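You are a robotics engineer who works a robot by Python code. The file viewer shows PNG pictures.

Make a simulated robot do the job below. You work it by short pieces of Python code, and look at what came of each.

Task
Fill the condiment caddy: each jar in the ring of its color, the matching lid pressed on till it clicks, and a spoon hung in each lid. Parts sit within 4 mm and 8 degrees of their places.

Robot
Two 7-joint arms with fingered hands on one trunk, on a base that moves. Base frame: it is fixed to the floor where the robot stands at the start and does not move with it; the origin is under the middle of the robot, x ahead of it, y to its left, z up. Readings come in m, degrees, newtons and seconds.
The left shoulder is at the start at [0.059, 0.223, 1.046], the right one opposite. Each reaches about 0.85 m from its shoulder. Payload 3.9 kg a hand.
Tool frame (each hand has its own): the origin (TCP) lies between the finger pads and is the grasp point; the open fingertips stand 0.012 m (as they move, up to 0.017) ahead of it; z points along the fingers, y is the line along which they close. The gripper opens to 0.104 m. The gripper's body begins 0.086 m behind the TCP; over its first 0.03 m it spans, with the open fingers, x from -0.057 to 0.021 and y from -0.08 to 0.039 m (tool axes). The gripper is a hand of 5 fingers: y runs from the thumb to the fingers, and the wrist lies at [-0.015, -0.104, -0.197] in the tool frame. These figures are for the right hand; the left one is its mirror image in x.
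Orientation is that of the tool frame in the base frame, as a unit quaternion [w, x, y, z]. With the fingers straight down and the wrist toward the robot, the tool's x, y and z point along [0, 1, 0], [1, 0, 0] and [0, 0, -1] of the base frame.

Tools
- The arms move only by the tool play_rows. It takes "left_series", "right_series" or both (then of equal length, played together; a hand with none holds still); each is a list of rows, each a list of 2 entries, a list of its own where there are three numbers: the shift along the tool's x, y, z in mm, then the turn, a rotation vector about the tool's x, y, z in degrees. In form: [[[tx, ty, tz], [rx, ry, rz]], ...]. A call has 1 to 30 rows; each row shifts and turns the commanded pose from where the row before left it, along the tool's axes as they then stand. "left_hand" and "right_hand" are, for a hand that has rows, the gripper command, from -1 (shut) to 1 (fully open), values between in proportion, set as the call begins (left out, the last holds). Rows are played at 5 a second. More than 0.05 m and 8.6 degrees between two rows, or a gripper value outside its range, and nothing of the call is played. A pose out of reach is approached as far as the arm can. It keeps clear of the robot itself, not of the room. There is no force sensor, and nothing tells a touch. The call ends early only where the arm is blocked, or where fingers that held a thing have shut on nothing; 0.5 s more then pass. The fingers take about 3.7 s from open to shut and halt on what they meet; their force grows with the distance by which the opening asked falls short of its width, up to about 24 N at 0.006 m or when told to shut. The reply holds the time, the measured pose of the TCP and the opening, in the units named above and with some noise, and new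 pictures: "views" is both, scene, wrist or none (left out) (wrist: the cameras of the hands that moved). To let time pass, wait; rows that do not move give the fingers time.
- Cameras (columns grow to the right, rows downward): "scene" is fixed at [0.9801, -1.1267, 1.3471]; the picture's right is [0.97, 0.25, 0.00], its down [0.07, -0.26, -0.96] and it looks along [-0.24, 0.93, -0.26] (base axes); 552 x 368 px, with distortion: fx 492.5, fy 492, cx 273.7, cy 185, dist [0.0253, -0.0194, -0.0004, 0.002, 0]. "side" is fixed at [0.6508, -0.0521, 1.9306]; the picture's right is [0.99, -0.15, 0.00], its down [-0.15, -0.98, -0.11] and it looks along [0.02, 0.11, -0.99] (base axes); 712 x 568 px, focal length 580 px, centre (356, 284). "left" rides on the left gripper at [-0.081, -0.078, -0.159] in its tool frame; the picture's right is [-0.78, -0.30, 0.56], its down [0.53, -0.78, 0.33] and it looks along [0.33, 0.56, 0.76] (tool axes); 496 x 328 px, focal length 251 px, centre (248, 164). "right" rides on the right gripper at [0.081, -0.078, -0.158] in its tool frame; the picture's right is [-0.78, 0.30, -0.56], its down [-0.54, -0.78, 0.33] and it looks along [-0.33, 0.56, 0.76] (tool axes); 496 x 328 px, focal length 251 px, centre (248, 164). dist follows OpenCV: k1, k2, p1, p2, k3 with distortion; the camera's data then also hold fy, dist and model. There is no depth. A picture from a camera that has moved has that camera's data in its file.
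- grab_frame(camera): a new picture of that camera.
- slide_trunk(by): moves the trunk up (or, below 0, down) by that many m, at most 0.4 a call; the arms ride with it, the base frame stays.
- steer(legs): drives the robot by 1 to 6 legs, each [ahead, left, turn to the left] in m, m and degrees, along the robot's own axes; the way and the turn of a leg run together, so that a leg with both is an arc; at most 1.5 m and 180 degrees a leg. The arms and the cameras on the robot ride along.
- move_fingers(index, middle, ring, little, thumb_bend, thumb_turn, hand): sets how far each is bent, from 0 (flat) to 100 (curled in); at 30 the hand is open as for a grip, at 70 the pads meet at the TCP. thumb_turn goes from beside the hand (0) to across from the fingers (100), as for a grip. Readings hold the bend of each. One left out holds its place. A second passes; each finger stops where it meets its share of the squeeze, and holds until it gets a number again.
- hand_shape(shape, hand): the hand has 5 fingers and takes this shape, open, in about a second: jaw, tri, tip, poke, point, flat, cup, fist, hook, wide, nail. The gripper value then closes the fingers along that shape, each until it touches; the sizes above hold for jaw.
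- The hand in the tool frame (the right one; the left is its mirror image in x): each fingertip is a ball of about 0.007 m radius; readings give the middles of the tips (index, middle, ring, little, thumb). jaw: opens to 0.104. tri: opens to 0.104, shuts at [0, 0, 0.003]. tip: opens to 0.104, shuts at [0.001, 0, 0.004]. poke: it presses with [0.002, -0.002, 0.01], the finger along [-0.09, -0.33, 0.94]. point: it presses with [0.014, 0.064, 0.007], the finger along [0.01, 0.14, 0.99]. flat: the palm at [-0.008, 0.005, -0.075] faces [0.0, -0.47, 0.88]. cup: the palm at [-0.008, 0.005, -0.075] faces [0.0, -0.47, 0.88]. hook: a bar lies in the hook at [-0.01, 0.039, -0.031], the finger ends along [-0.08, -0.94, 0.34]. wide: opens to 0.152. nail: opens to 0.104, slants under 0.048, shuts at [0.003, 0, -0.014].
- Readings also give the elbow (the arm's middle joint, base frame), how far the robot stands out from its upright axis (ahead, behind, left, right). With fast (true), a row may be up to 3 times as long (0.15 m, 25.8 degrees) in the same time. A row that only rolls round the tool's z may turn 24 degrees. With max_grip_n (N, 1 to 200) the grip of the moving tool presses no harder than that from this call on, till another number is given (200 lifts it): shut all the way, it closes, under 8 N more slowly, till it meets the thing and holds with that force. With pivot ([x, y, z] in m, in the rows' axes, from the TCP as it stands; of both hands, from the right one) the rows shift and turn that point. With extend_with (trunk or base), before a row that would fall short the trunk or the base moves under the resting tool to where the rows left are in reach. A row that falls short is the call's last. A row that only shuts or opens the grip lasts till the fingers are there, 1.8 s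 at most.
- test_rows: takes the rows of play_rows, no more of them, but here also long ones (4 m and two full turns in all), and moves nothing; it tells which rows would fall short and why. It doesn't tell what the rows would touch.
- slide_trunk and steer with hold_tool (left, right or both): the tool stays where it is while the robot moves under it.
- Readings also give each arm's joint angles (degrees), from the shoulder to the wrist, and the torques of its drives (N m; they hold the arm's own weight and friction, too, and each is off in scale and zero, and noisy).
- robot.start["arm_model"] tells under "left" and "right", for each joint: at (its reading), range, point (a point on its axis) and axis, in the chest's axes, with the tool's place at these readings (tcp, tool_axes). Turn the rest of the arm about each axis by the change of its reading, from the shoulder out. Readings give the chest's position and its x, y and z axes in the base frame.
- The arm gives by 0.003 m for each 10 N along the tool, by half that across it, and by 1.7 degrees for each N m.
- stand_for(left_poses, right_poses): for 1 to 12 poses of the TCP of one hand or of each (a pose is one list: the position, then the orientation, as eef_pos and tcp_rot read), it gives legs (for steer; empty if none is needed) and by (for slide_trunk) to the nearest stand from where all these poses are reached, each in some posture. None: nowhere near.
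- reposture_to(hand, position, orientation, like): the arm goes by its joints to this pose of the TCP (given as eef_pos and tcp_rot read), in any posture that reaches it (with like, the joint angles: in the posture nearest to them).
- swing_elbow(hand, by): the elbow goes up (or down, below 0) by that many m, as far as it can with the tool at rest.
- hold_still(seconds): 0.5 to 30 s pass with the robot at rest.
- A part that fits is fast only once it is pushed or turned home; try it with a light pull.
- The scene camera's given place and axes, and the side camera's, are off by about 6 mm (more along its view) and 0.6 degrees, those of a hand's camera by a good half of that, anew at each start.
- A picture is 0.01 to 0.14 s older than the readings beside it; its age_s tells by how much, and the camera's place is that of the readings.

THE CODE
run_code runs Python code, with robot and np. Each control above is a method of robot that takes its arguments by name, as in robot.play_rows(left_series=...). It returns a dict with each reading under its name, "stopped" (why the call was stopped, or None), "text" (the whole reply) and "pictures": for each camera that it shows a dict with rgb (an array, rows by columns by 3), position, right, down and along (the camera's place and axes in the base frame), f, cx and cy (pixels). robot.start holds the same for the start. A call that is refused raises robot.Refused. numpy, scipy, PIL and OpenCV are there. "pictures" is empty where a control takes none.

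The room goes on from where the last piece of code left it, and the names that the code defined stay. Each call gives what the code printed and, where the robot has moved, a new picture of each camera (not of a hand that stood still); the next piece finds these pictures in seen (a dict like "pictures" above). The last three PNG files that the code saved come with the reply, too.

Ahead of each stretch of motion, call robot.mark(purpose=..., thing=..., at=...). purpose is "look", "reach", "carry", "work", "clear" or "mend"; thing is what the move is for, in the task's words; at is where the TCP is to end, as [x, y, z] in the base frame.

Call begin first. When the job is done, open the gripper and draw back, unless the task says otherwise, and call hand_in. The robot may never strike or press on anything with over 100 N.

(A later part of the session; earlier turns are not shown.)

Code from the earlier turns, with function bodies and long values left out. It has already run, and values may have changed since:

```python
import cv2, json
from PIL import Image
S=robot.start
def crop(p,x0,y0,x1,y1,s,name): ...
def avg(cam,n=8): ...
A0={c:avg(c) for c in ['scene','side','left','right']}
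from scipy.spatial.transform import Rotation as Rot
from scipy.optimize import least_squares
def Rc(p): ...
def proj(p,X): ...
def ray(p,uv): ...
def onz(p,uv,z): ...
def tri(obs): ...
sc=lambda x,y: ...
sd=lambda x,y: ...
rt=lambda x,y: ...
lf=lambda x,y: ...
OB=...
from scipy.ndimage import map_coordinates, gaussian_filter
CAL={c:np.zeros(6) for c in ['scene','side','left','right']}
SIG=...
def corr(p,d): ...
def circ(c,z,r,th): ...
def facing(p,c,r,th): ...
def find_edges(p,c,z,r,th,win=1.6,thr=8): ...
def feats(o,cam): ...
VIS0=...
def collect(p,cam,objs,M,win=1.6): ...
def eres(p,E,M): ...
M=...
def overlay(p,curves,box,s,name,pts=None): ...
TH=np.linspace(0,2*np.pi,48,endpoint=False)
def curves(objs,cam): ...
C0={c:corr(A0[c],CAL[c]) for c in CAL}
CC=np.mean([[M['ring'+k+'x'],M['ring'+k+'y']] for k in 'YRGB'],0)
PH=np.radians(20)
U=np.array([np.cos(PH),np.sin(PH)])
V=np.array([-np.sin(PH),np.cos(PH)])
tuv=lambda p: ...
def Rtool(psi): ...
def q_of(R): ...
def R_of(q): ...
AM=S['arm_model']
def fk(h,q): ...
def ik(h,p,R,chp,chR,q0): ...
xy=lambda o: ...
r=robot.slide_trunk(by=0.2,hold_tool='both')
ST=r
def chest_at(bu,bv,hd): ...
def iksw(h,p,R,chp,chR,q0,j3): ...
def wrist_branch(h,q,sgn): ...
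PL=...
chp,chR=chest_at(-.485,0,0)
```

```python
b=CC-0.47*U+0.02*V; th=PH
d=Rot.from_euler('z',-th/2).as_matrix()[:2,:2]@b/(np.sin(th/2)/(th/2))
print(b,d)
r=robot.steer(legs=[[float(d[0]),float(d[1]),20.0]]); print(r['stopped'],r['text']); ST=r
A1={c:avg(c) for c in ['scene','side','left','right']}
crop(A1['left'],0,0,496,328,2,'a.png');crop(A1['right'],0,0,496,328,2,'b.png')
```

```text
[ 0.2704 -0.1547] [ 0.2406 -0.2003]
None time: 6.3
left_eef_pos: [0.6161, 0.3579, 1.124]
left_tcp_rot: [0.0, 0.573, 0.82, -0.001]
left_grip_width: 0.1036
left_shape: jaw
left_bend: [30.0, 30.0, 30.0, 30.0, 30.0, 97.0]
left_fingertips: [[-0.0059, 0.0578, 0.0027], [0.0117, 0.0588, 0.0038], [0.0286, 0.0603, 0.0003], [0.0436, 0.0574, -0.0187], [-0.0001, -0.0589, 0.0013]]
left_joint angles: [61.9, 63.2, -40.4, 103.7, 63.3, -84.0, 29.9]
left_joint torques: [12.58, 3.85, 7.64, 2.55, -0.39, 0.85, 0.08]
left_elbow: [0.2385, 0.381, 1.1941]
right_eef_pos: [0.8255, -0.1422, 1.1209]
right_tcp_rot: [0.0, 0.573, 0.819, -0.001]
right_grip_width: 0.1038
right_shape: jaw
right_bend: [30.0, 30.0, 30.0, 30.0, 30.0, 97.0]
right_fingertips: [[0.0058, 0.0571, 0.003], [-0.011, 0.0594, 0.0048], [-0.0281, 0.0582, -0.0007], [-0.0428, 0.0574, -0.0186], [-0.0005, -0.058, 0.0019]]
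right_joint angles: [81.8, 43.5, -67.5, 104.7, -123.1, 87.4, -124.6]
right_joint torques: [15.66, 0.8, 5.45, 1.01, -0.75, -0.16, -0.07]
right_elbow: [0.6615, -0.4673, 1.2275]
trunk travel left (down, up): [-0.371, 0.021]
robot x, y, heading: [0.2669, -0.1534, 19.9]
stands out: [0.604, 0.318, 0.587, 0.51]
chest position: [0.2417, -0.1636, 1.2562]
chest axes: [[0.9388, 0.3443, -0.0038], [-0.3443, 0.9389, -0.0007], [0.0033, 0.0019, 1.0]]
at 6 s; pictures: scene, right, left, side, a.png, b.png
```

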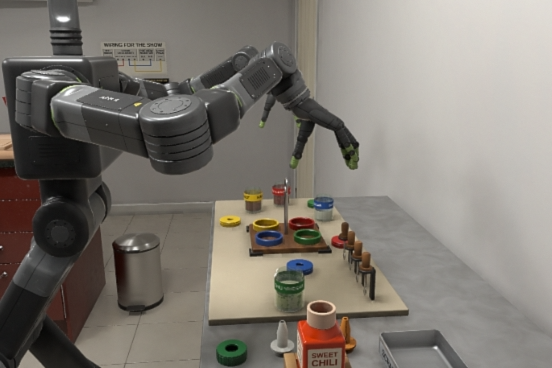

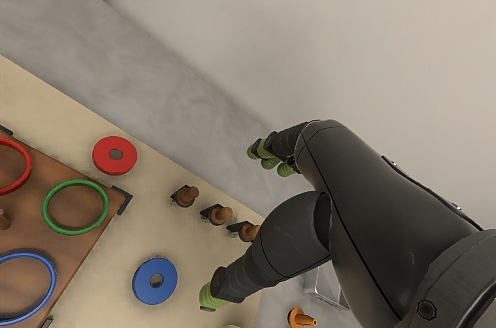

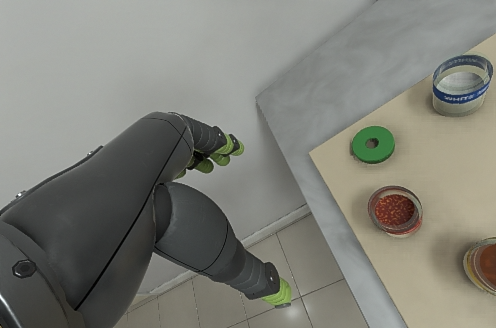

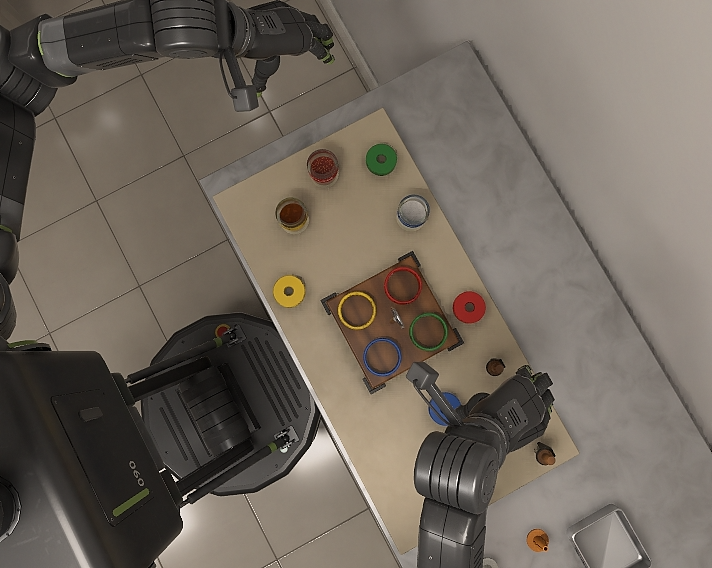

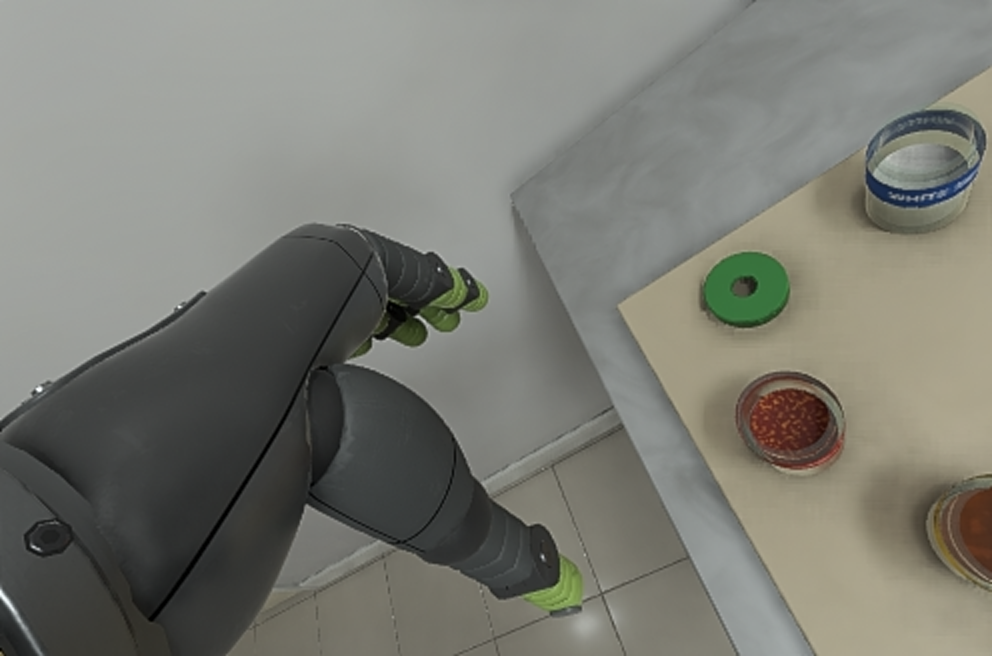

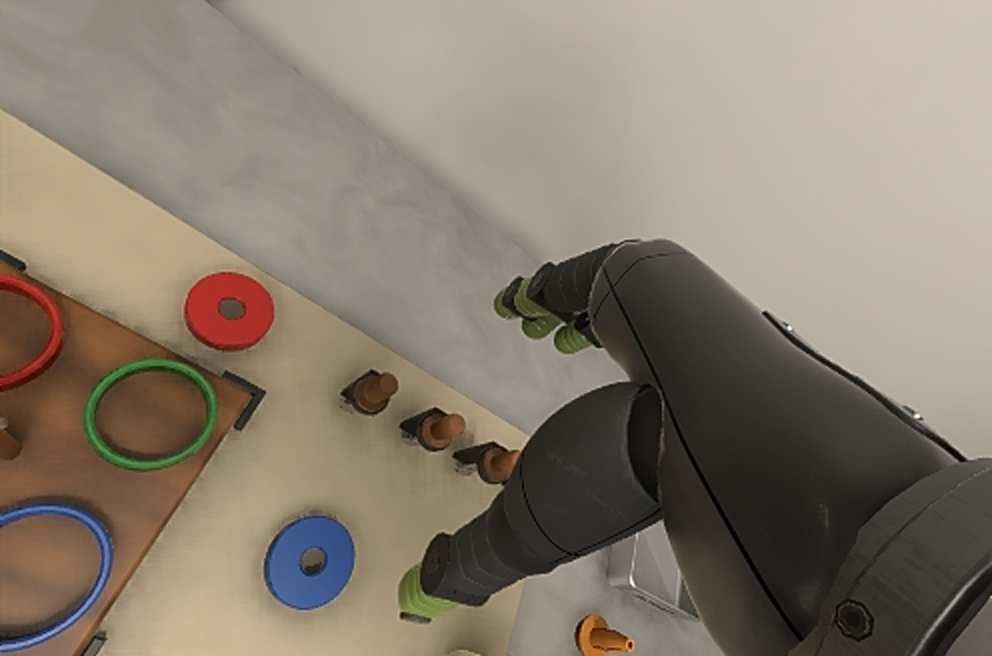

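```python
VIEWS=[(c,A0[c],VIS0[c]) for c in CAL]
VIEWS+=[('left',A1['left'],['lidG','jarB','jarR']),('right',A1['right'],['lidR','lidB','ringG','ringB','ringR'])]
def collect(p,cam,objs,M,win=1.6,mask=None):
    E=[]
    for o in objs:
        for (o,zk,rk,sdn) in feats(o,cam):
            z=M[zk]+M.get(o+'z',0)
            c=(M[o+'x'],M[o+'y']); d=np.linalg.norm(p['position']-[*c,z])
            th=np.linspace(0,2*np.pi,min(90,max(12,int(2*np.pi*M[rk]*p['f']/d/2))),endpoint=False)
            fa=facing(p,c,M[rk],th); th=th[fa>0.05] if sdn=='near' else th[fa<-0.05]
            if len(th):
                th,uv,n=find_edges(p,c,z,M[rk],th,win)
                if 'mask' in p and len(th):
                    k=~p['mask'][uv[:,1].astype(int).clip(0,p['mask'].shape[0]-1),uv[:,0].astype(int).clip(0,p['mask'].shape[1]-1)]; th,uv,n=th[k],uv[k],n[k]
                E.append(((o,zk,rk),th,uv,n))
    return E
def eres(p,E,M):
    P3=np.concatenate([circ((M[o+'x'],M[o+'y']),M[zk]+M.get(o+'z',0),M[rk],th) for (o,zk,rk),th,uv,n in E])
    return ((proj(p,P3)-np.concatenate([e[2] for e in E]))*np.concatenate([e[3] for e in E])).sum(1)
DV={}; VS=np.array([.0004]*3+[.0012]*3); PRI=[]
def cam_of(i): c,p,_=VIEWS[i]; return corr(p,CAL[c]+DV.get(i,np.zeros(6)))
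def BA(wins=(2.5,1.6,1.1,1.1),show=True):
    global M
    hv=[i for i,v in enumerate(VIEWS) if v[0] in('left','right')]
    for w in wins:
        EE=[collect(cam_of(i),c,o,M,w if i>=len(VIEWS)-2 else 1.1) for i,(c,p,o) in enumerate(VIEWS)]
        ks=[k for k in M if not k.startswith('sp')]; n0=24+6*len(hv); m0=np.array([M[k] for k in ks])
        def f(x):
            m=dict(zip(ks,x[n0:]));r=[(x[n0:]-m0)/.05]
            cal={c:x[6*i:6*i+6] for i,c in enumerate(CAL)}; dv={i:x[24+6*j:30+6*j] for j,i in enumerate(hv)}
            for c in CAL: r.append(cal[c]/SIG[c])
            for i in hv: r.append(dv[i]/VS)
            for g in PRI: r.append(np.atleast_1d(g(m)))
            for i,(c,p,o) in enumerate(VIEWS):
                e=eres(corr(p,cal[c]+dv.get(i,0)),EE[i],m)/.35
                r.append(np.sign(e)*np.sqrt(np.log1p(e*e))*.45)
            return np.concatenate(r)
        s=least_squares(f,np.r_[np.concatenate(list(CAL.values())),np.ravel([DV.get(i,np.zeros(6)) for i in hv]),m0],x_scale=.001,max_nfev=12)
        M.update(zip(ks,s.x[n0:]))
        for i,c in enumerate(CAL): CAL[c]=s.x[6*i:6*i+6]
        for j,i in enumerate(hv): DV[i]=s.x[24+6*j:30+6*j]
    sd_=np.sqrt(np.diag(np.linalg.inv(s.jac.T@s.jac)))
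    if show:
        for c in CAL: print(c,(CAL[c][:3]*1000).round(1),np.degrees(CAL[c][3:]).round(2))
        for i in range(len(VIEWS)): print(i,VIEWS[i][0],np.median(abs(eres(cam_of(i),EE[i],M))).round(2),(DV.get(i,np.zeros(6))*1000).round(1))
        print(', '.join('%s %.4f(%.1f)'%(k,M[k],e*1000) for k,e in zip(ks,sd_[n0:])))
import time; t=time.time(); BA((3.5,2,1.2,1.1)); print(time.time()-t)
overlay(cam_of(4),curves(VIEWS[4][2],'left'),(330,40,496,250),5,'a.png')
overlay(cam_of(5),curves(VIEWS[5][2],'right'),(0,120,270,328),5,'b.png')
```

```text
scene [-2.  -0.4  2.6] [ 0.17 -0.33  0.19]
side [-0.6  0.5  2.5] [ 0.2  -0.02 -0.04]
left [1.7 0.2 1.9] [-0.04  0.16 -0.03]
right [ 2.  -2.3  1.1] [-0.11  0.22  0.13]
0 scene 0.2 [0. 0. 0. 0. 0. 0.]
1 side 0.2 [0. 0. 0. 0. 0. 0.]
2 left 0.12 [-0.   0.   0.1 -0.1 -0.1  0.1]
3 right 0.18 [ 0.1  0.2 -0.  -0.7  0.3 -0.5]
4 left 0.12 [ 0.1 -0.  -0.1  0.1  0.4 -0.2]
5 right 0.18 [-0.1 -0.3  0.   0.6  0.   0.7]
zmat 0.8969(2.2), lidz 0.9093(2.2), lidr 0.0280(0.1), holer 0.0087(0.2), ringz 0.9286(2.2), ringz0 0.9131(2.2), ringR 0.0319(0.1), ringr 0.0288(0.1), labz1 0.9517(2.1), labz0 0.9321(2.2), jarr 0.0271(0.1), lidYx 0.5475(1.4), lidYy 0.0652(1.5), ringYx 0.6613(1.4), ringYy 0.0131(1.5), jarYx 0.5734(1.3), jarYy 0.1941(1.3), lidRx 0.8590(1.7), lidRy -0.0091(1.6), ringRx 0.7473(1.4), ringRy 0.0442(1.5), jarRx 0.6390(1.3), jarRy 0.2716(1.2), lidGx 0.7459(1.4), lidGy 0.2801(1.3), ringGx 0.7780(1.5), ringGy -0.0416(1.6), jarGx 0.7989(1.8), jarGy -0.3268(2.3), lidBx 0.7876(1.6), lidBy -0.1770(1.9), ringBx 0.6926(1.5), ringBy -0.0728(1.7), jarBx 0.7836(1.5), jarBy 0.1683(1.4)
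10.892030715942383
at 6 s; pictures: a.png, b.png
```

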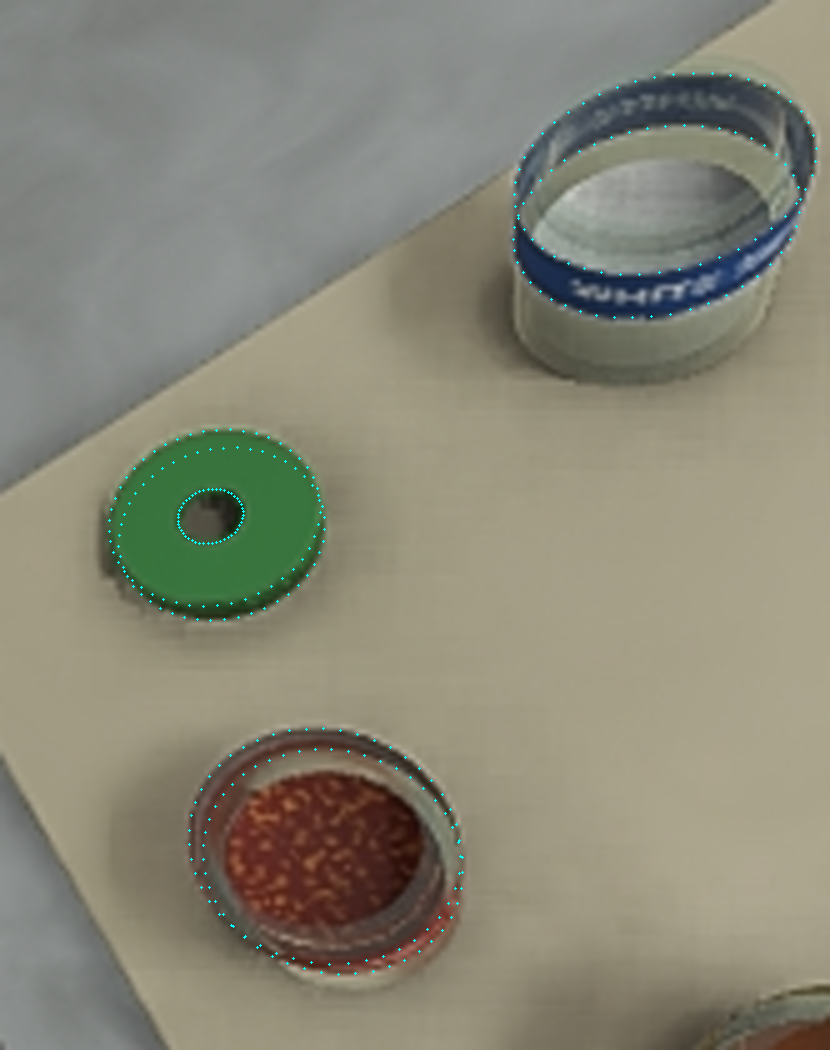

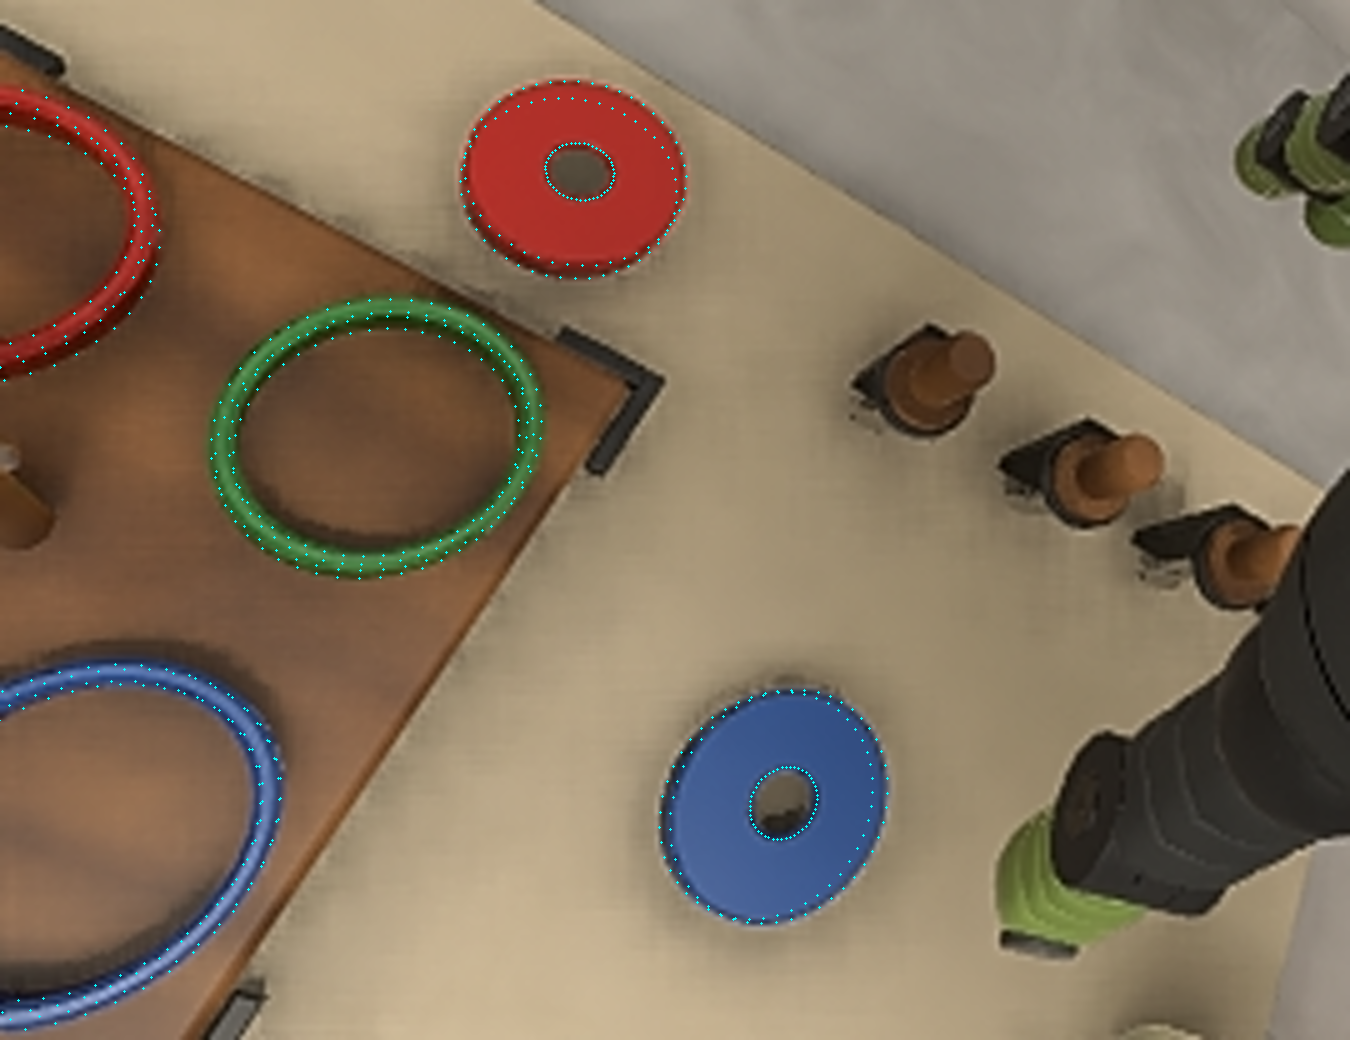

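```python
from scipy.spatial.transform import Slerp
def meas(h,r=None):
    r=r or ST; return np.array(r[h+'_eef_pos']),R_of(r[h+'_tcp_rot'])
CMD={h:meas(h) for h in ['left','right']}
def plan(h,wps,v=.04,w=7.5,blend=.04,n=None,ease=True):
    # wps: list of (p,R); corners rounded, speed eased
    Ps=[CMD[h][0]]+[np.array(p,float) for p,R in wps]; Rs=[CMD[h][1]]
    for p,R in wps: Rs.append(Rs[-1] if R is None else R)
    rv=[np.zeros(3)]+[Rot.from_matrix(R@Rs[0].T).as_rotvec() for R in Rs[1:]]
    K=np.c_[Ps,np.array(rv)*v/np.radians(w)]
    ln=lambda d:np.maximum(np.linalg.norm(d[...,:3],axis=-1),np.linalg.norm(d[...,3:],axis=-1))
    pts=[K[0]]
    for i in range(1,len(K)-1):
        la,lb=ln(K[i]-K[i-1]),ln(K[i+1]-K[i])
        a=K[i]+(K[i-1]-K[i])*min(.5,blend/la);b=K[i]+(K[i+1]-K[i])*min(.5,blend/lb)
        pts+=[(1-t)**2*a+2*t*(1-t)*K[i]+t*t*b for t in np.linspace(0,1,12)]
    pts=np.array(pts+[K[-1]]); s=np.r_[0,np.cumsum(ln(np.diff(pts,axis=0))+1e-9)]
    def prof(n):
        i=np.arange(n)+1.; return np.minimum(1,np.minimum(i,n+1-i)/2.6) if ease else np.ones(n)
    if n is None:
        n=1
        while prof(n).sum()*v<s[-1]: n+=1
    u=np.cumsum(prof(n));u=u/u[-1]*s[-1]
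    Q=np.stack([np.interp(u,s,pts[:,k]) for k in range(6)],1)
    return [(q[:3],Rot.from_rotvec(q[3:]*np.radians(w)/v).as_matrix()@Rs[0]) for q in Q]
def rows_of(h,poses):
    p,R=CMD[h];out=[]
    for p2,R2 in poses:
        out.append([(R.T@(p2-p)*1000).tolist(),np.degrees(Rot.from_matrix(R.T@R2).as_rotvec()).tolist()]);p,R=p2,R2
    return out
def rep(h):
    p,R=meas(h);print(h,'t',ST['time'],'pos',p,'err mm',((p-CMD[h][0])*1000).round(1),'rot err',np.degrees(Rot.from_matrix(R@CMD[h][1].T).as_rotvec()).round(2),'grip',ST[h+'_grip_width'],'stopped',ST['stopped'])
    print('   q',ST[h+'_joint angles'],'tau',ST[h+'_joint torques'],'elbow',ST[h+'_elbow']);print('   tips',ST[h+'_fingertips'],ST[h+'_bend'])
def play(poses,grip=None,**kw):
    global ST
    n=max(len(v) for v in poses.values());a={}
    for h,v in poses.items():
        v=v+[v[-1]]*(n-len(v)); a[h+'_series']=rows_of(h,v)
        if grip and h in grip: a[h+'_hand']=float(grip[h])
    ST=robot.play_rows(**a,**kw)
    for h,v in poses.items(): CMD[h]=v[-1]; rep(h)
    if ST['stopped']: print(ST['text']); raise RuntimeError('stopped')
def go(h,wps,g=None,v=.04,w=7.5,blend=.04,n=None,ease=True,**kw): play({h:plan(h,wps,v,w,blend,n,ease)},None if g is None else {h:g},**kw)
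def test(h,wps):
    r=robot.test_rows(**{h+'_series':rows_of(h,wps)});print(r['text']);return r
gw=lambda w:2*w/.104-1
def at(h,o,z,psi,off=None):
    R=Rtool(psi) if np.isscalar(psi) else psi
    off=np.array([.003 if h=='left' else -.003,0,0]) if off is None else np.array(off)
    c=xy(o) if isinstance(o,str) else np.array(o)
    return np.r_[c,z]-R@off,R
test('left',[at('left','jarR',1.0,-35),at('left','jarR',.951,-35),at('left','jarR',1.04,-35),at('left','ringR',1.04,-45),at('left','ringR',.965,-45),at('left','jarY',.951,-5),at('left','ringY',1.01,20),at('left','ringY',.965,20),at('left','lidY',.915,-10),at('left','lidG',.915,-50),at('left','ringG',1.03,-90),at('left','ringG',.98,-90),at('left','lidR',.915,-60)])
test('right',[at('right','jarB',1.05,35),at('right','jarB',.951,35),at('right','jarB',1.1,35),at('right','ringB',1.1,-20),at('right','ringB',.965,-20),at('right','jarG',.951,10),at('right','ringG',.965,30)])
robot.mark(purpose="reach",thing="red jar",at=at('left','jarR',.951,-35)[0].tolist())
ST=robot.hand_shape(shape='tri',hand='left'); rep('left')
go('left',[at('left','jarR',1.03,-35),at('left','jarR',.99,-35)],g=gw(.082))
L=avg('left'); crop(L,0,0,496,328,2,'a.png')
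```

```text
every row is in reach
left fingertips at the last pose, as now bent (base frame): [[0.897, -0.053, 0.915], [0.909, -0.041, 0.914], [0.92, -0.029, 0.918], [0.928, -0.015, 0.937], [0.811, 0.026, 0.916]]
every row is in reach
right fingertips at the last pose, as now bent (base frame): [[0.808, 0.008, 0.963], [0.822, -0.002, 0.962], [0.835, -0.013, 0.966], [0.845, -0.024, 0.985], [0.738, -0.086, 0.964]]
left t 7.2 pos [0.6159 0.3581 1.1239] err mm [-0.2  0.2 -0.1] rot err [0.   0.   0.09] grip 0.1022 stopped None
   q [61.9, 63.2, -40.4, 103.7, 63.3, -84.0, 29.9] tau [13.27, 3.25, 7.26, 2.02, -0.46, 0.79, 0.02] elbow [0.2385, 0.381, 1.1941]
   tips [[-0.0084, 0.0582, 0.0034], [0.0101, 0.0589, 0.0047], [0.0262, -0.0071, -0.0515], [0.0376, -0.0087, -0.0561], [-0.0001, -0.0589, 0.0013]] [31.0, 30.0, 93.0, 92.0, 30.0, 97.0]
left t 9.8 pos [0.6391 0.2716 0.9926] err mm [0.9 2.9 2.6] rot err [ 0.23 -0.11  0.05] grip 0.081 stopped None
   q [47.1, 57.9, -44.6, 102.3, 71.0, -63.7, -1.6] tau [13.59, 4.28, 7.65, 3.65, -0.01, 0.8, 0.08] elbow [0.2458, 0.3603, 1.1405]
   tips [[-0.0093, 0.0479, 0.0042], [0.0082, 0.0477, 0.0041], [0.0247, -0.0063, -0.0551], [0.0376, -0.0085, -0.0618], [-0.0002, -0.0484, 0.0024]] [39.0, 39.0, 95.0, 96.0, 39.0, 98.0]
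at 10 s; pictures: scene, left, side, a.png
```

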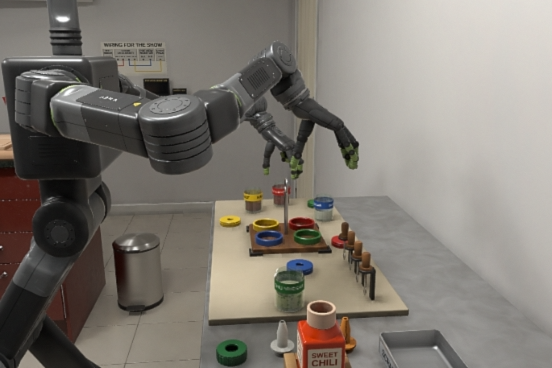

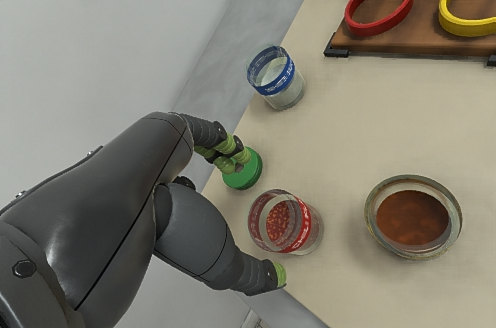

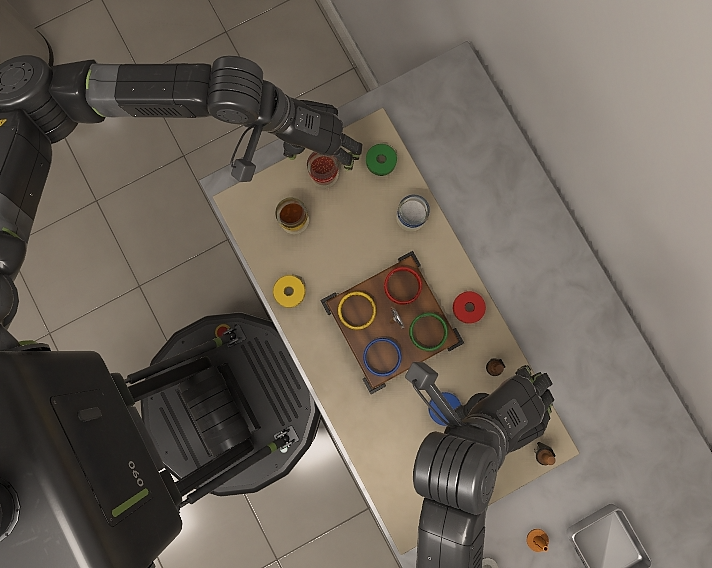

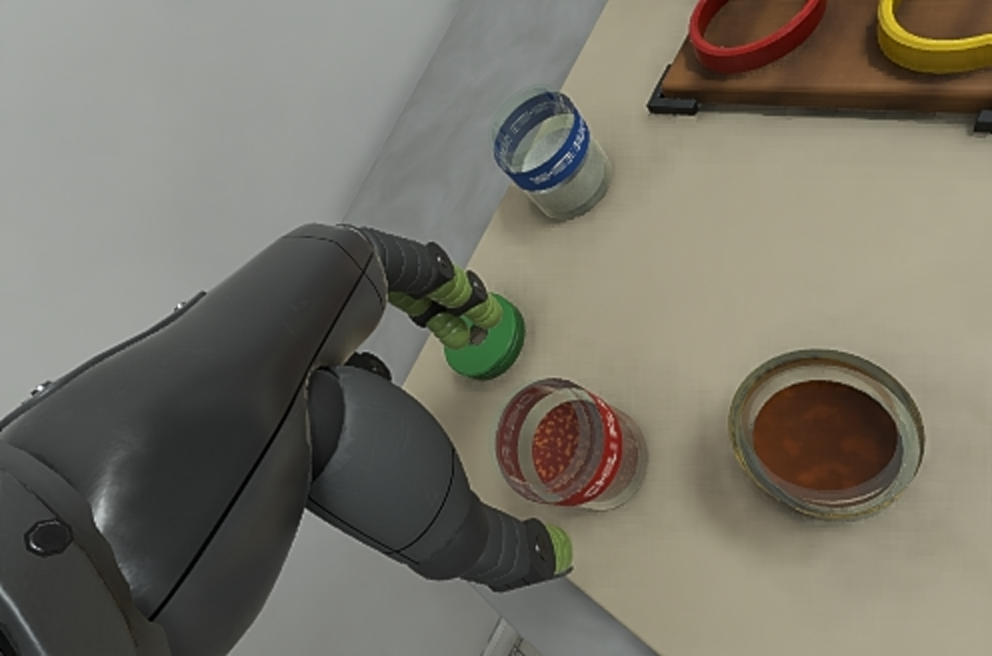

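```python
MNT={}
for h in ['left','right']:
    p,R=meas(h,S); c=S['pictures'][h]; MNT[h]=(R.T@(c['position']-p),R.T@Rc(c)); print(MNT[h])
def tcp_of(h,c):
    R=Rc(c)@MNT[h][1].T; return c['position']-R@MNT[h][0],R
def look(h,n=6):
    c=avg(h,n);p,R=tcp_of(h,c)
    print(h,'now',p,'err',((p-CMD[h][0])*1000).round(1),np.degrees(Rot.from_matrix(R@CMD[h][1].T).as_rotvec()).round(2));return c
for i in range(4):
    c=robot.grab_frame(camera='left')['pictures']['left'];print(c['position'],c['along'])
L=look('left')
VIEWS.append(('left',L,['jarR','jarB','ringR','ringY'])); BA()
overlay(cam_of(6),curves(VIEWS[6][2]+['jarY','lidG'],'left'),(200,0,496,300),4,'a.png')
```

```text
(array([-0.0818, -0.0788, -0.1603]), array([[-0.7758,  0.5352,  0.3342],
       [-0.2961, -0.7765,  0.5562],
       [ 0.5571,  0.3326,  0.7609]]))
(array([ 0.0819, -0.0781, -0.1577]), array([[-0.7765, -0.5344, -0.3337],
       [ 0.2957, -0.7768,  0.5559],
       [-0.5563,  0.333 ,  0.7613]]))
[0.5411 0.2117 1.151 ] [ 0.6261  0.1817 -0.7583]
[0.5411 0.2117 1.151 ] [ 0.6261  0.1817 -0.7583]
[0.5411 0.2117 1.151 ] [ 0.6261  0.1817 -0.7583]
[0.5411 0.2117 1.151 ] [ 0.6261  0.1817 -0.7583]
left now [0.6389 0.2709 0.9912] err [0.7 2.2 1.2] [ 0.15 -0.19  0.08]
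scene [-2.6 -0.2  3. ] [ 0.19 -0.34  0.19]
side [-0.5  0.2  1.9] [ 0.16 -0.06 -0.04]
left [1.1 1.  1.9] [-0.02  0.29 -0.05]
right [ 1.9 -1.8  0.5] [-0.12  0.23  0.12]
0 scene 0.2 [0. 0. 0. 0. 0. 0.]
1 side 0.2 [0. 0. 0. 0. 0. 0.]
2 left 0.12 [ 0.  -0.1  0.   0.2 -0.1  0. ]
3 right 0.19 [ 0.2  0.2  0.  -0.8  0.5 -0.5]
4 left 0.11 [ 0.1 -0.  -0.1 -0.   0.4 -0.5]
5 right 0.19 [-0.1 -0.3 -0.   0.6 -0.1  0.7]
6 left 0.16 [-0.1  0.1  0.1 -0.2  0.1  0.4]
zmat 0.8972(2.2), lidz 0.9095(2.1), lidr 0.0280(0.1), holer 0.0087(0.2), ringz 0.9288(2.1), ringz0 0.9135(2.1), ringR 0.0319(0.1), ringr 0.0287(0.1), labz1 0.9520(2.1), labz0 0.9324(2.1), jarr 0.0271(0.1), lidYx 0.5466(1.2), lidYy 0.0650(1.2), ringYx 0.6605(1.2), ringYy 0.0128(1.2), jarYx 0.5727(1.1), jarYy 0.1940(1.0), lidRx 0.8582(1.4), lidRy -0.0094(1.3), ringRx 0.7464(1.2), ringRy 0.0439(1.2), jarRx 0.6381(1.1), jarRy 0.2714(1.0), lidGx 0.7451(1.2), lidGy 0.2798(1.1), ringGx 0.7772(1.3), ringGy -0.0418(1.3), jarGx 0.7982(1.6), jarGy -0.3271(1.9), lidBx 0.7868(1.4), lidBy -0.1772(1.5), ringBx 0.6918(1.2), ringBy -0.0731(1.3), jarBx 0.7829(1.3), jarBy 0.1681(1.1)
at 10 s; pictures: a.png
```

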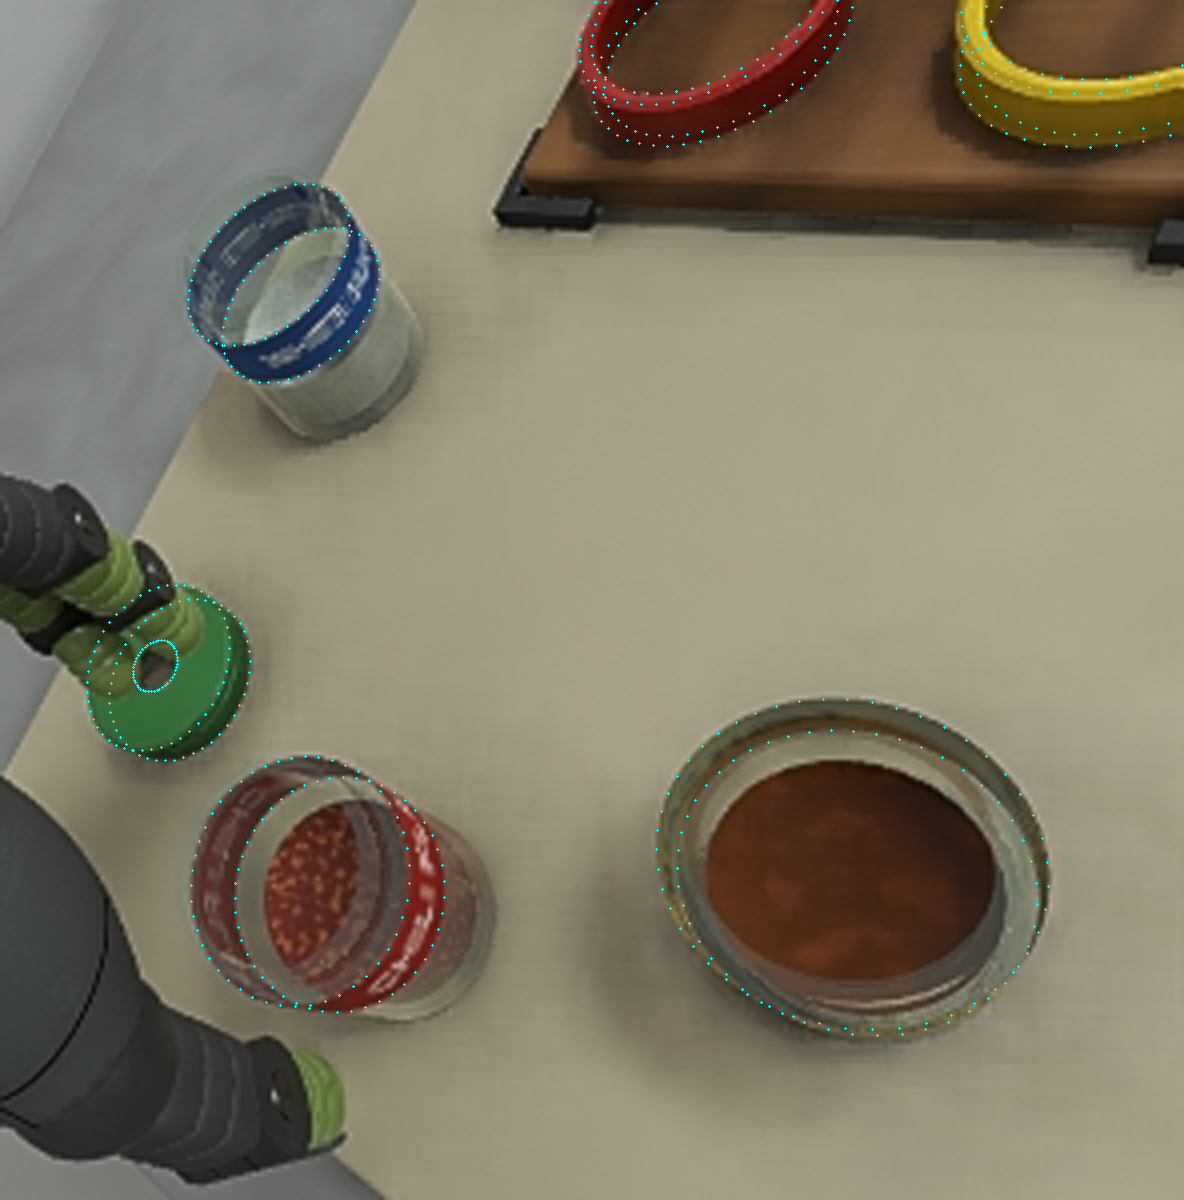

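```python
def at(h,o,z,psi,off=(0,0,0)):
    R=Rtool(psi) if np.isscalar(psi) else psi
    c=xy(o) if isinstance(o,str) else np.array(o)
    return np.r_[c,z]-R@np.array(off,float),R
def rel(h,d): return CMD[h][0]+np.array(d),CMD[h][1]
def grip(h,g,n=1,**kw): play({h:[CMD[h]]*n},{h:g},**kw)
p,R=at('left','jarR',.949,-35,(-.0005,0,0))
go('left',[(p-np.array([.0007,.0018,.0008]),R)],g=gw(.072),v=.025)
grip('left',-1,max_grip_n=14)
```

```text
left t 11.0 pos [0.6385 0.2678 0.9508] err mm [ 0.9 -2.3  2.6] rot err [0.09 0.07 0.05] grip 0.0717 stopped None
   q [42.9, 56.8, -45.9, 100.5, 68.5, -59.0, -2.7] tau [13.33, 5.26, 7.64, 4.1, -0.05, 0.88, 0.07] elbow [0.2408, 0.3568, 1.1262]
   tips [[-0.0091, 0.0429, 0.0042], [0.0085, 0.0418, 0.004], [0.0247, -0.0063, -0.0551], [0.0363, -0.0082, -0.0608], [0.0002, -0.0434, 0.0025]] [43.0, 43.0, 95.0, 96.0, 42.0, 99.0]
left t 13.1 pos [0.6378 0.2689 0.9513] err mm [ 0.2 -1.2  3.1] rot err [ 0.16 -0.02  0.05] grip 0.0441 stopped None
   q [42.9, 56.9, -45.9, 100.5, 68.5, -58.9, -2.8] tau [12.97, 4.88, 7.69, 3.75, -0.04, 0.96, 0.04] elbow [0.2408, 0.3568, 1.1262]
   tips [[-0.009, 0.0258, 0.004], [0.0087, 0.0293, 0.0035], [0.0256, -0.0063, -0.06], [0.0359, -0.0069, -0.0661], [-0.0016, -0.033, 0.0024]] [55.0, 53.0, 98.0, 99.0, 53.0, 100.0]
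at 13 s; pictures: scene, left, side
```

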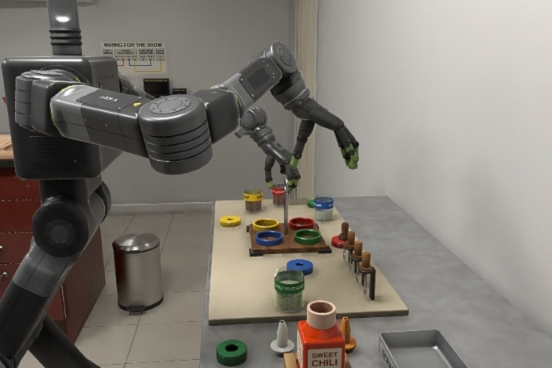

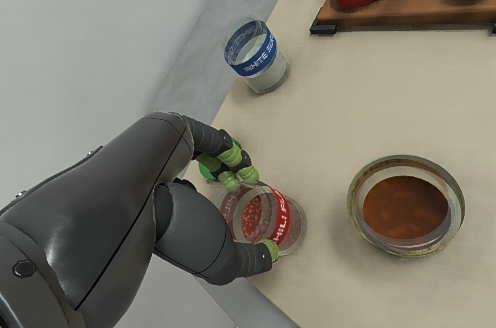

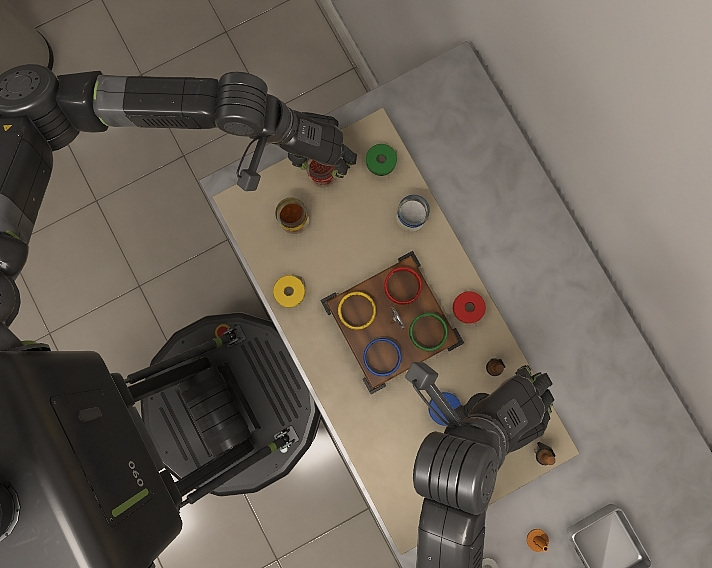

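```python
def circ3(T,z,r,th): return T[0]+circ((0,0),z,r,th)@T[1].T
def edges3(p,T,z,r,th,win,thr=8):
    q=dict(p);R=T[1];q['position']=R.T@(p['position']-T[0])
    for k in['right','down','along']: q[k]=R.T@p[k]
    if 'sm' not in p: p['sm']=q['sm']=gaussian_filter(p.get('rgbf',p['rgb'].astype(float)),(.5,.5,0))
    return q
def tolocal(p,T):
    if 'sm' not in p: p['sm']=gaussian_filter(p.get('rgbf',p['rgb'].astype(float)),(.5,.5,0))
    q=dict(p);R=T[1];q['position']=R.T@(p['position']-T[0])
    for k in['right','down','along']: q[k]=R.T@p[k]
    return q
def handmask(p,dil=2):
    a=p['rgb'].astype(int);r,g,b=a[...,0],a[...,1],a[...,2]
    dark=(a.max(2)<95)&(a.max(2)-a.min(2)<14)
    lime=(g>r+6)&(r>b+18)&(g-b>.33*g)
    m=cv2.morphologyEx((dark|lime).astype(np.uint8),cv2.MORPH_OPEN,np.ones((3,3),np.uint8))
    return cv2.dilate(m,np.ones((2*dil+1,2*dil+1),np.uint8))>0
def JF(): 
    a,b=M['labz1']-M['zmat'],M['labz0']-M['zmat'];r=M['jarr']
    return [(a,r,'far'),(b,r,'near'),(a,r,'near'),(b,r,'far')]
def LF(): 
    a=M['lidz']-M['zmat'];r=M['lidr']
    return [(a,r,'far'),(0,r,'near'),(a,M['holer'],'near'),(a,M['holer'],'far')]
mkT=lambda x:(x[:3],Rot.from_rotvec([x[3],x[4],0]).as_matrix())
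def fit5(cams,F,x0,sig=(.02,.02,.02,.2,.2),wins=(5,3,2,1.3,1.1),pr=True):
    x0=np.array(x0,float);x=x0.copy()
    for w in wins:
        E=[]
        for p in cams:
            q=tolocal(p,mkT(x));d=np.linalg.norm(q['position'])
            for z,r,sdn in F:
                th=np.linspace(0,2*np.pi,min(120,max(12,int(2*np.pi*r*p['f']/d/1.5))),endpoint=False)
                fa=facing(q,(0,0),r,th); th=th[fa>.05] if sdn=='near' else th[fa<-.05] if sdn=='far' else th
                if not len(th): continue
                th,uv,n=find_edges(q,(0,0),z,r,th,max(1.1,round(w*min(1,p['f']/d/1000),1)))
                if 'mask' in p and len(th):
                    k=~p['mask'][uv[:,1].astype(int).clip(0,p['mask'].shape[0]-1),uv[:,0].astype(int).clip(0,p['mask'].shape[1]-1)];th,uv,n=th[k],uv[k],n[k]
                if len(th): E.append((p,z,r,th,uv,n))
        def res(x): T=mkT(x);return np.concatenate([((proj(p,circ3(T,z,r,th))-uv)*n).sum(1) for p,z,r,th,uv,n in E])
        def f(x):
            e=res(x)/max(.35,w/3);return np.r_[np.sign(e)*np.sqrt(np.log1p(e*e))*.45,(x-x0)/np.array(sig)]
        s=least_squares(f,x,x_scale=[.001]*3+[.02]*2);x=s.x
    sd_=np.sqrt(np.diag(np.linalg.inv(s.jac.T@s.jac)))
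    if pr: print('fit',x[:3],'tilt',np.degrees(x[3:]).round(1),'sd',(sd_[:3]*1000).round(1),np.degrees(sd_[3:]).round(1),'n',len(res(x)),'med',np.median(abs(res(x))).round(2))
    return x
def cam(c,n=6):
    p=look(c,n) if c in('left','right') else avg(c,n); q=corr(p,CAL[c]); q['raw']=p; p['mask']=q['mask']=handmask(p,2 if c in('left','right') else 1); return q
def box(p,X,half):
    u=proj(p,X)[0];H,W=p['rgb'].shape[:2];x0=int(np.clip(u[0]-half,0,W-2*half));y0=int(np.clip(u[1]-half,0,H-2*half));return x0,y0,x0+2*half,y0+2*half
def show(cams,X,cv,name='a.png',size=.06,px=640):
    ims=[]
    for p in cams:
        half=int(min(160,max(8,size*p['f']/np.linalg.norm(p['position']-X))))
        s=int(np.ceil(px/2/half));ims.append(cv2.resize(overlay(p,cv,box(p,X,half),s,None),(px,px),interpolation=cv2.INTER_AREA))
    Image.fromarray(np.hstack(ims)).save(name)
def jarcv(x): return [circ3(mkT(x),z,r,TH) for z,r,_ in JF()[:2]+[(0,.026,0),(.064,.0245,0)]]
L=cam('left');Sc=cam('scene');Sd=cam('side')
x=fit5([L,Sc],JF(),[*xy('jarR'),M['zmat'],0,0])
p,R=tcp_of('left',L['raw']);print('in tool',R.T@(x[:3]-p))
tips=[np.array(ST['left_fingertips'])@R.T+p]
show([L,Sc],x[:3]+[0,0,.04],jarcv(x)+tips)
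show([L,Sc],x[:3]+[0,0,.04],[],'b.png')
```

```text
left now [0.6368 0.2684 0.9484] err [-0.8 -1.7  0.2] [ 0.1   0.01 -0.06]
fit [0.6338 0.2709 0.895 ] tilt [-2.7  4.2] sd [0.5 0.4 0.6] [0.4 0.4] n 148 med 0.2
in tool [ 0.0016 -0.0034  0.0534]
at 13 s; pictures: a.png, b.png
```

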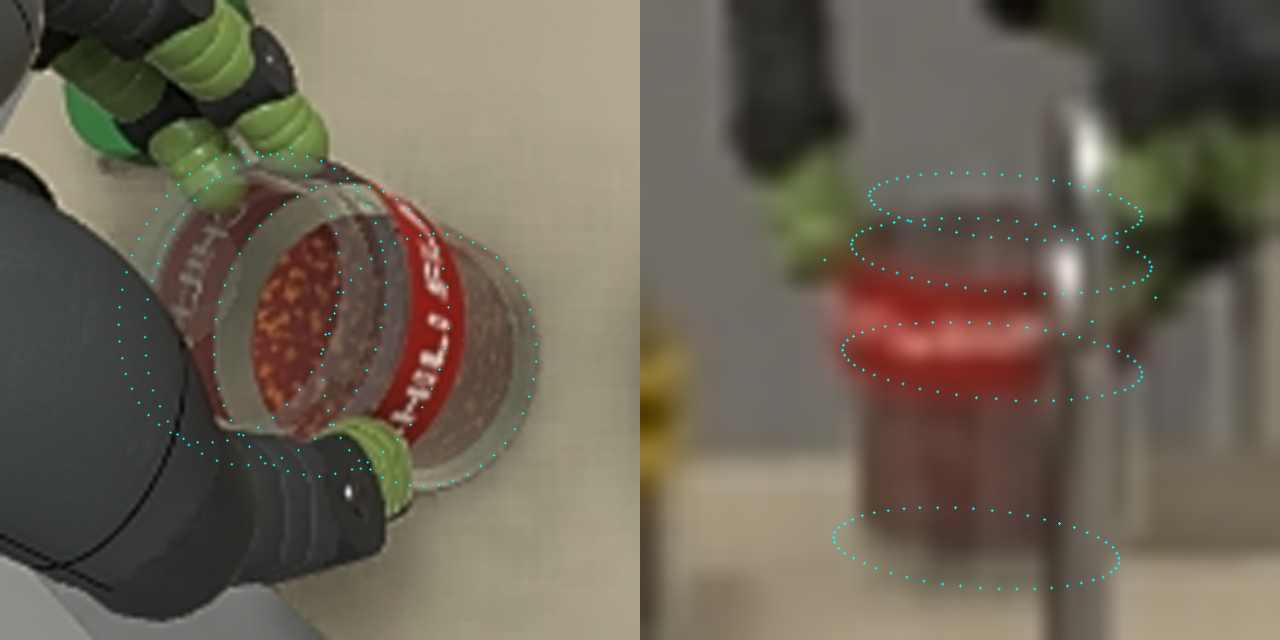

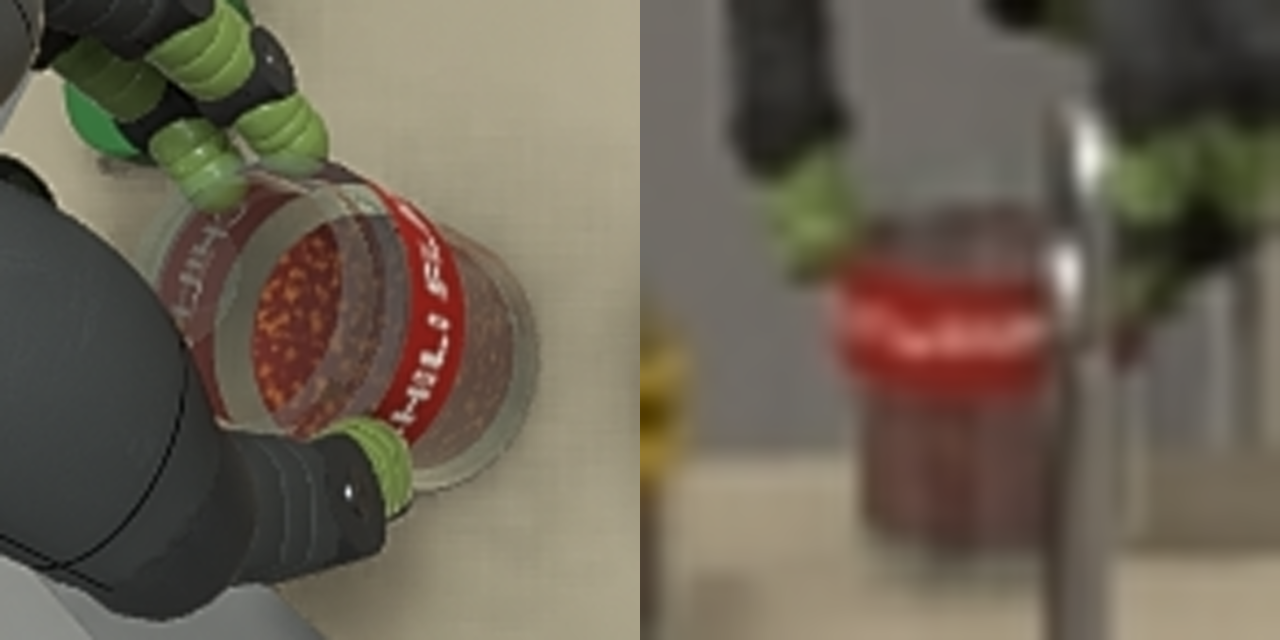

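```python
for h,p,q in [('left',[0.6161,0.3579,1.124],[0,0.573,0.82,-0.001]),('right',[0.8255,-0.1422,1.1209],[0,0.573,0.819,-0.001])]:
    R=R_of(q);c=A1[h];print(h,R.T@(c['position']-p),np.degrees(Rot.from_matrix(R.T@Rc(c)@MNT[h][1].T).as_rotvec()))
    print('  A0 vs start',A0[h]['position']-S['pictures'][h]['position'])
for h in ['left','right']:
    p,R=meas(h);c=robot.grab_frame(camera=h)['pictures'][h];print(h,R.T@(c['position']-p),np.degrees(Rot.from_matrix(R.T@Rc(c)@MNT[h][1].T).as_rotvec()))
    a,b,_=fk(h,ST[h+'_joint angles']);print('fk',np.array(ST['chest axes']).T@a+ST['chest position'],p)
print(seen['left']['position'],L['raw']['position'])
r=robot.test_rows(left_series=[[[0,0,0],[0,0,0]]]);print(r)
print(ST['text'])
x=fit5([L],JF(),[*xy('jarR'),M['zmat'],0,0],sig=(.02,.02,.002,.002,.002))
show([L,Sc],x[:3]+[0,0,.04],jarcv(x)+tips)
```

```text
left [-0.0814 -0.0787 -0.1596] [-0.0154  0.0673  0.0756]
  A0 vs start [0. 0. 0.]
right [ 0.0818 -0.0789 -0.1583] [ 0.1274 -0.0741 -0.089 ]
  A0 vs start [0. 0. 0.]
left [-0.0822 -0.0798 -0.1575] [ 0.0124 -0.0684  0.1025]
fk [0.6358 0.2676 0.9523] [0.6378 0.2689 0.9513]
right [ 0.0817 -0.0788 -0.1582] [ 0.1266 -0.0684 -0.0785]
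fk [ 0.8245 -0.1444  1.1219] [ 0.8257 -0.1423  1.121 ]
[0.5394 0.2096 1.1086] [0.5394 0.2096 1.1086]
{'stopped': None, 'text': 'every row is in reach\nleft fingertips at the last pose, as now bent (base frame): [[0.66, 0.254, 0.947], [0.667, 0.271, 0.947], [0.637, 0.296, 1.011], [0.639, 0.306, 1.017], [0.605, 0.277, 0.948]]', 'every row is in reach': '', 'left fingertips at the last pose, as now bent (base frame)': [[0.66, 0.254, 0.947], [0.667, 0.271, 0.947], [0.637, 0.296, 1.011], [0.639, 0.306, 1.017], [0.605, 0.277, 0.948]], 'pictures': {}}
time: 13.1
left_eef_pos: [0.6378, 0.2689, 0.9513]
left_tcp_rot: [-0.001, 0.793, 0.609, 0.001]
left_grip_width: 0.0441
left_shape: tri
left_bend: [55.0, 53.0, 98.0, 99.0, 53.0, 100.0]
left_fingertips: [[-0.009, 0.0258, 0.004], [0.0087, 0.0293, 0.0035], [0.0256, -0.0063, -0.06], [0.0359, -0.0069, -0.0661], [-0.0016, -0.033, 0.0024]]
left_joint angles: [42.9, 56.9, -45.9, 100.5, 68.5, -58.9, -2.8]
left_joint torques: [12.97, 4.88, 7.69, 3.75, -0.04, 0.96, 0.04]
left_elbow: [0.2408, 0.3568, 1.1262]
right_eef_pos: [0.8257, -0.1423, 1.121]
right_tcp_rot: [0.0, 0.573, 0.819, -0.001]
right_grip_width: 0.1038
right_shape: jaw
right_bend: [30.0, 30.0, 30.0, 30.0, 30.0, 97.0]
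right_fingertips: [[0.0058, 0.0571, 0.003], [-0.011, 0.0594, 0.0048], [-0.0281, 0.0582, -0.0007], [-0.0428, 0.0574, -0.0186], [-0.0005, -0.058, 0.0019]]
right_joint angles: [81.8, 43.5, -67.5, 104.6, -123.1, 87.4, -124.6]
right_joint torques: [15.52, 0.21, 5.26, 0.91, -0.72, -0.21, -0.11]
right_elbow: [0.6615, -0.4673, 1.2275]
left joints allow a turn about the tool's z of: [160.0, -170.0]
trunk travel left (down, up): [-0.371, 0.021]
robot x, y, heading: [0.2668, -0.1534, 19.9]
stands out: [0.605, 0.318, 0.569, 0.51]
chest position: [0.2417, -0.1638, 1.2562]
chest axes: [[0.9388, 0.3443, -0.0037], [-0.3443, 0.9388, -0.0005], [0.0034, 0.0017, 1.0]]
fit [0.6345 0.2713 0.8956] tilt [-0.  0.] sd [0.4 0.2 0.6] [0.1 0.1] n 120 med 0.11
at 13 s; pictures: scene, side, a.png
```

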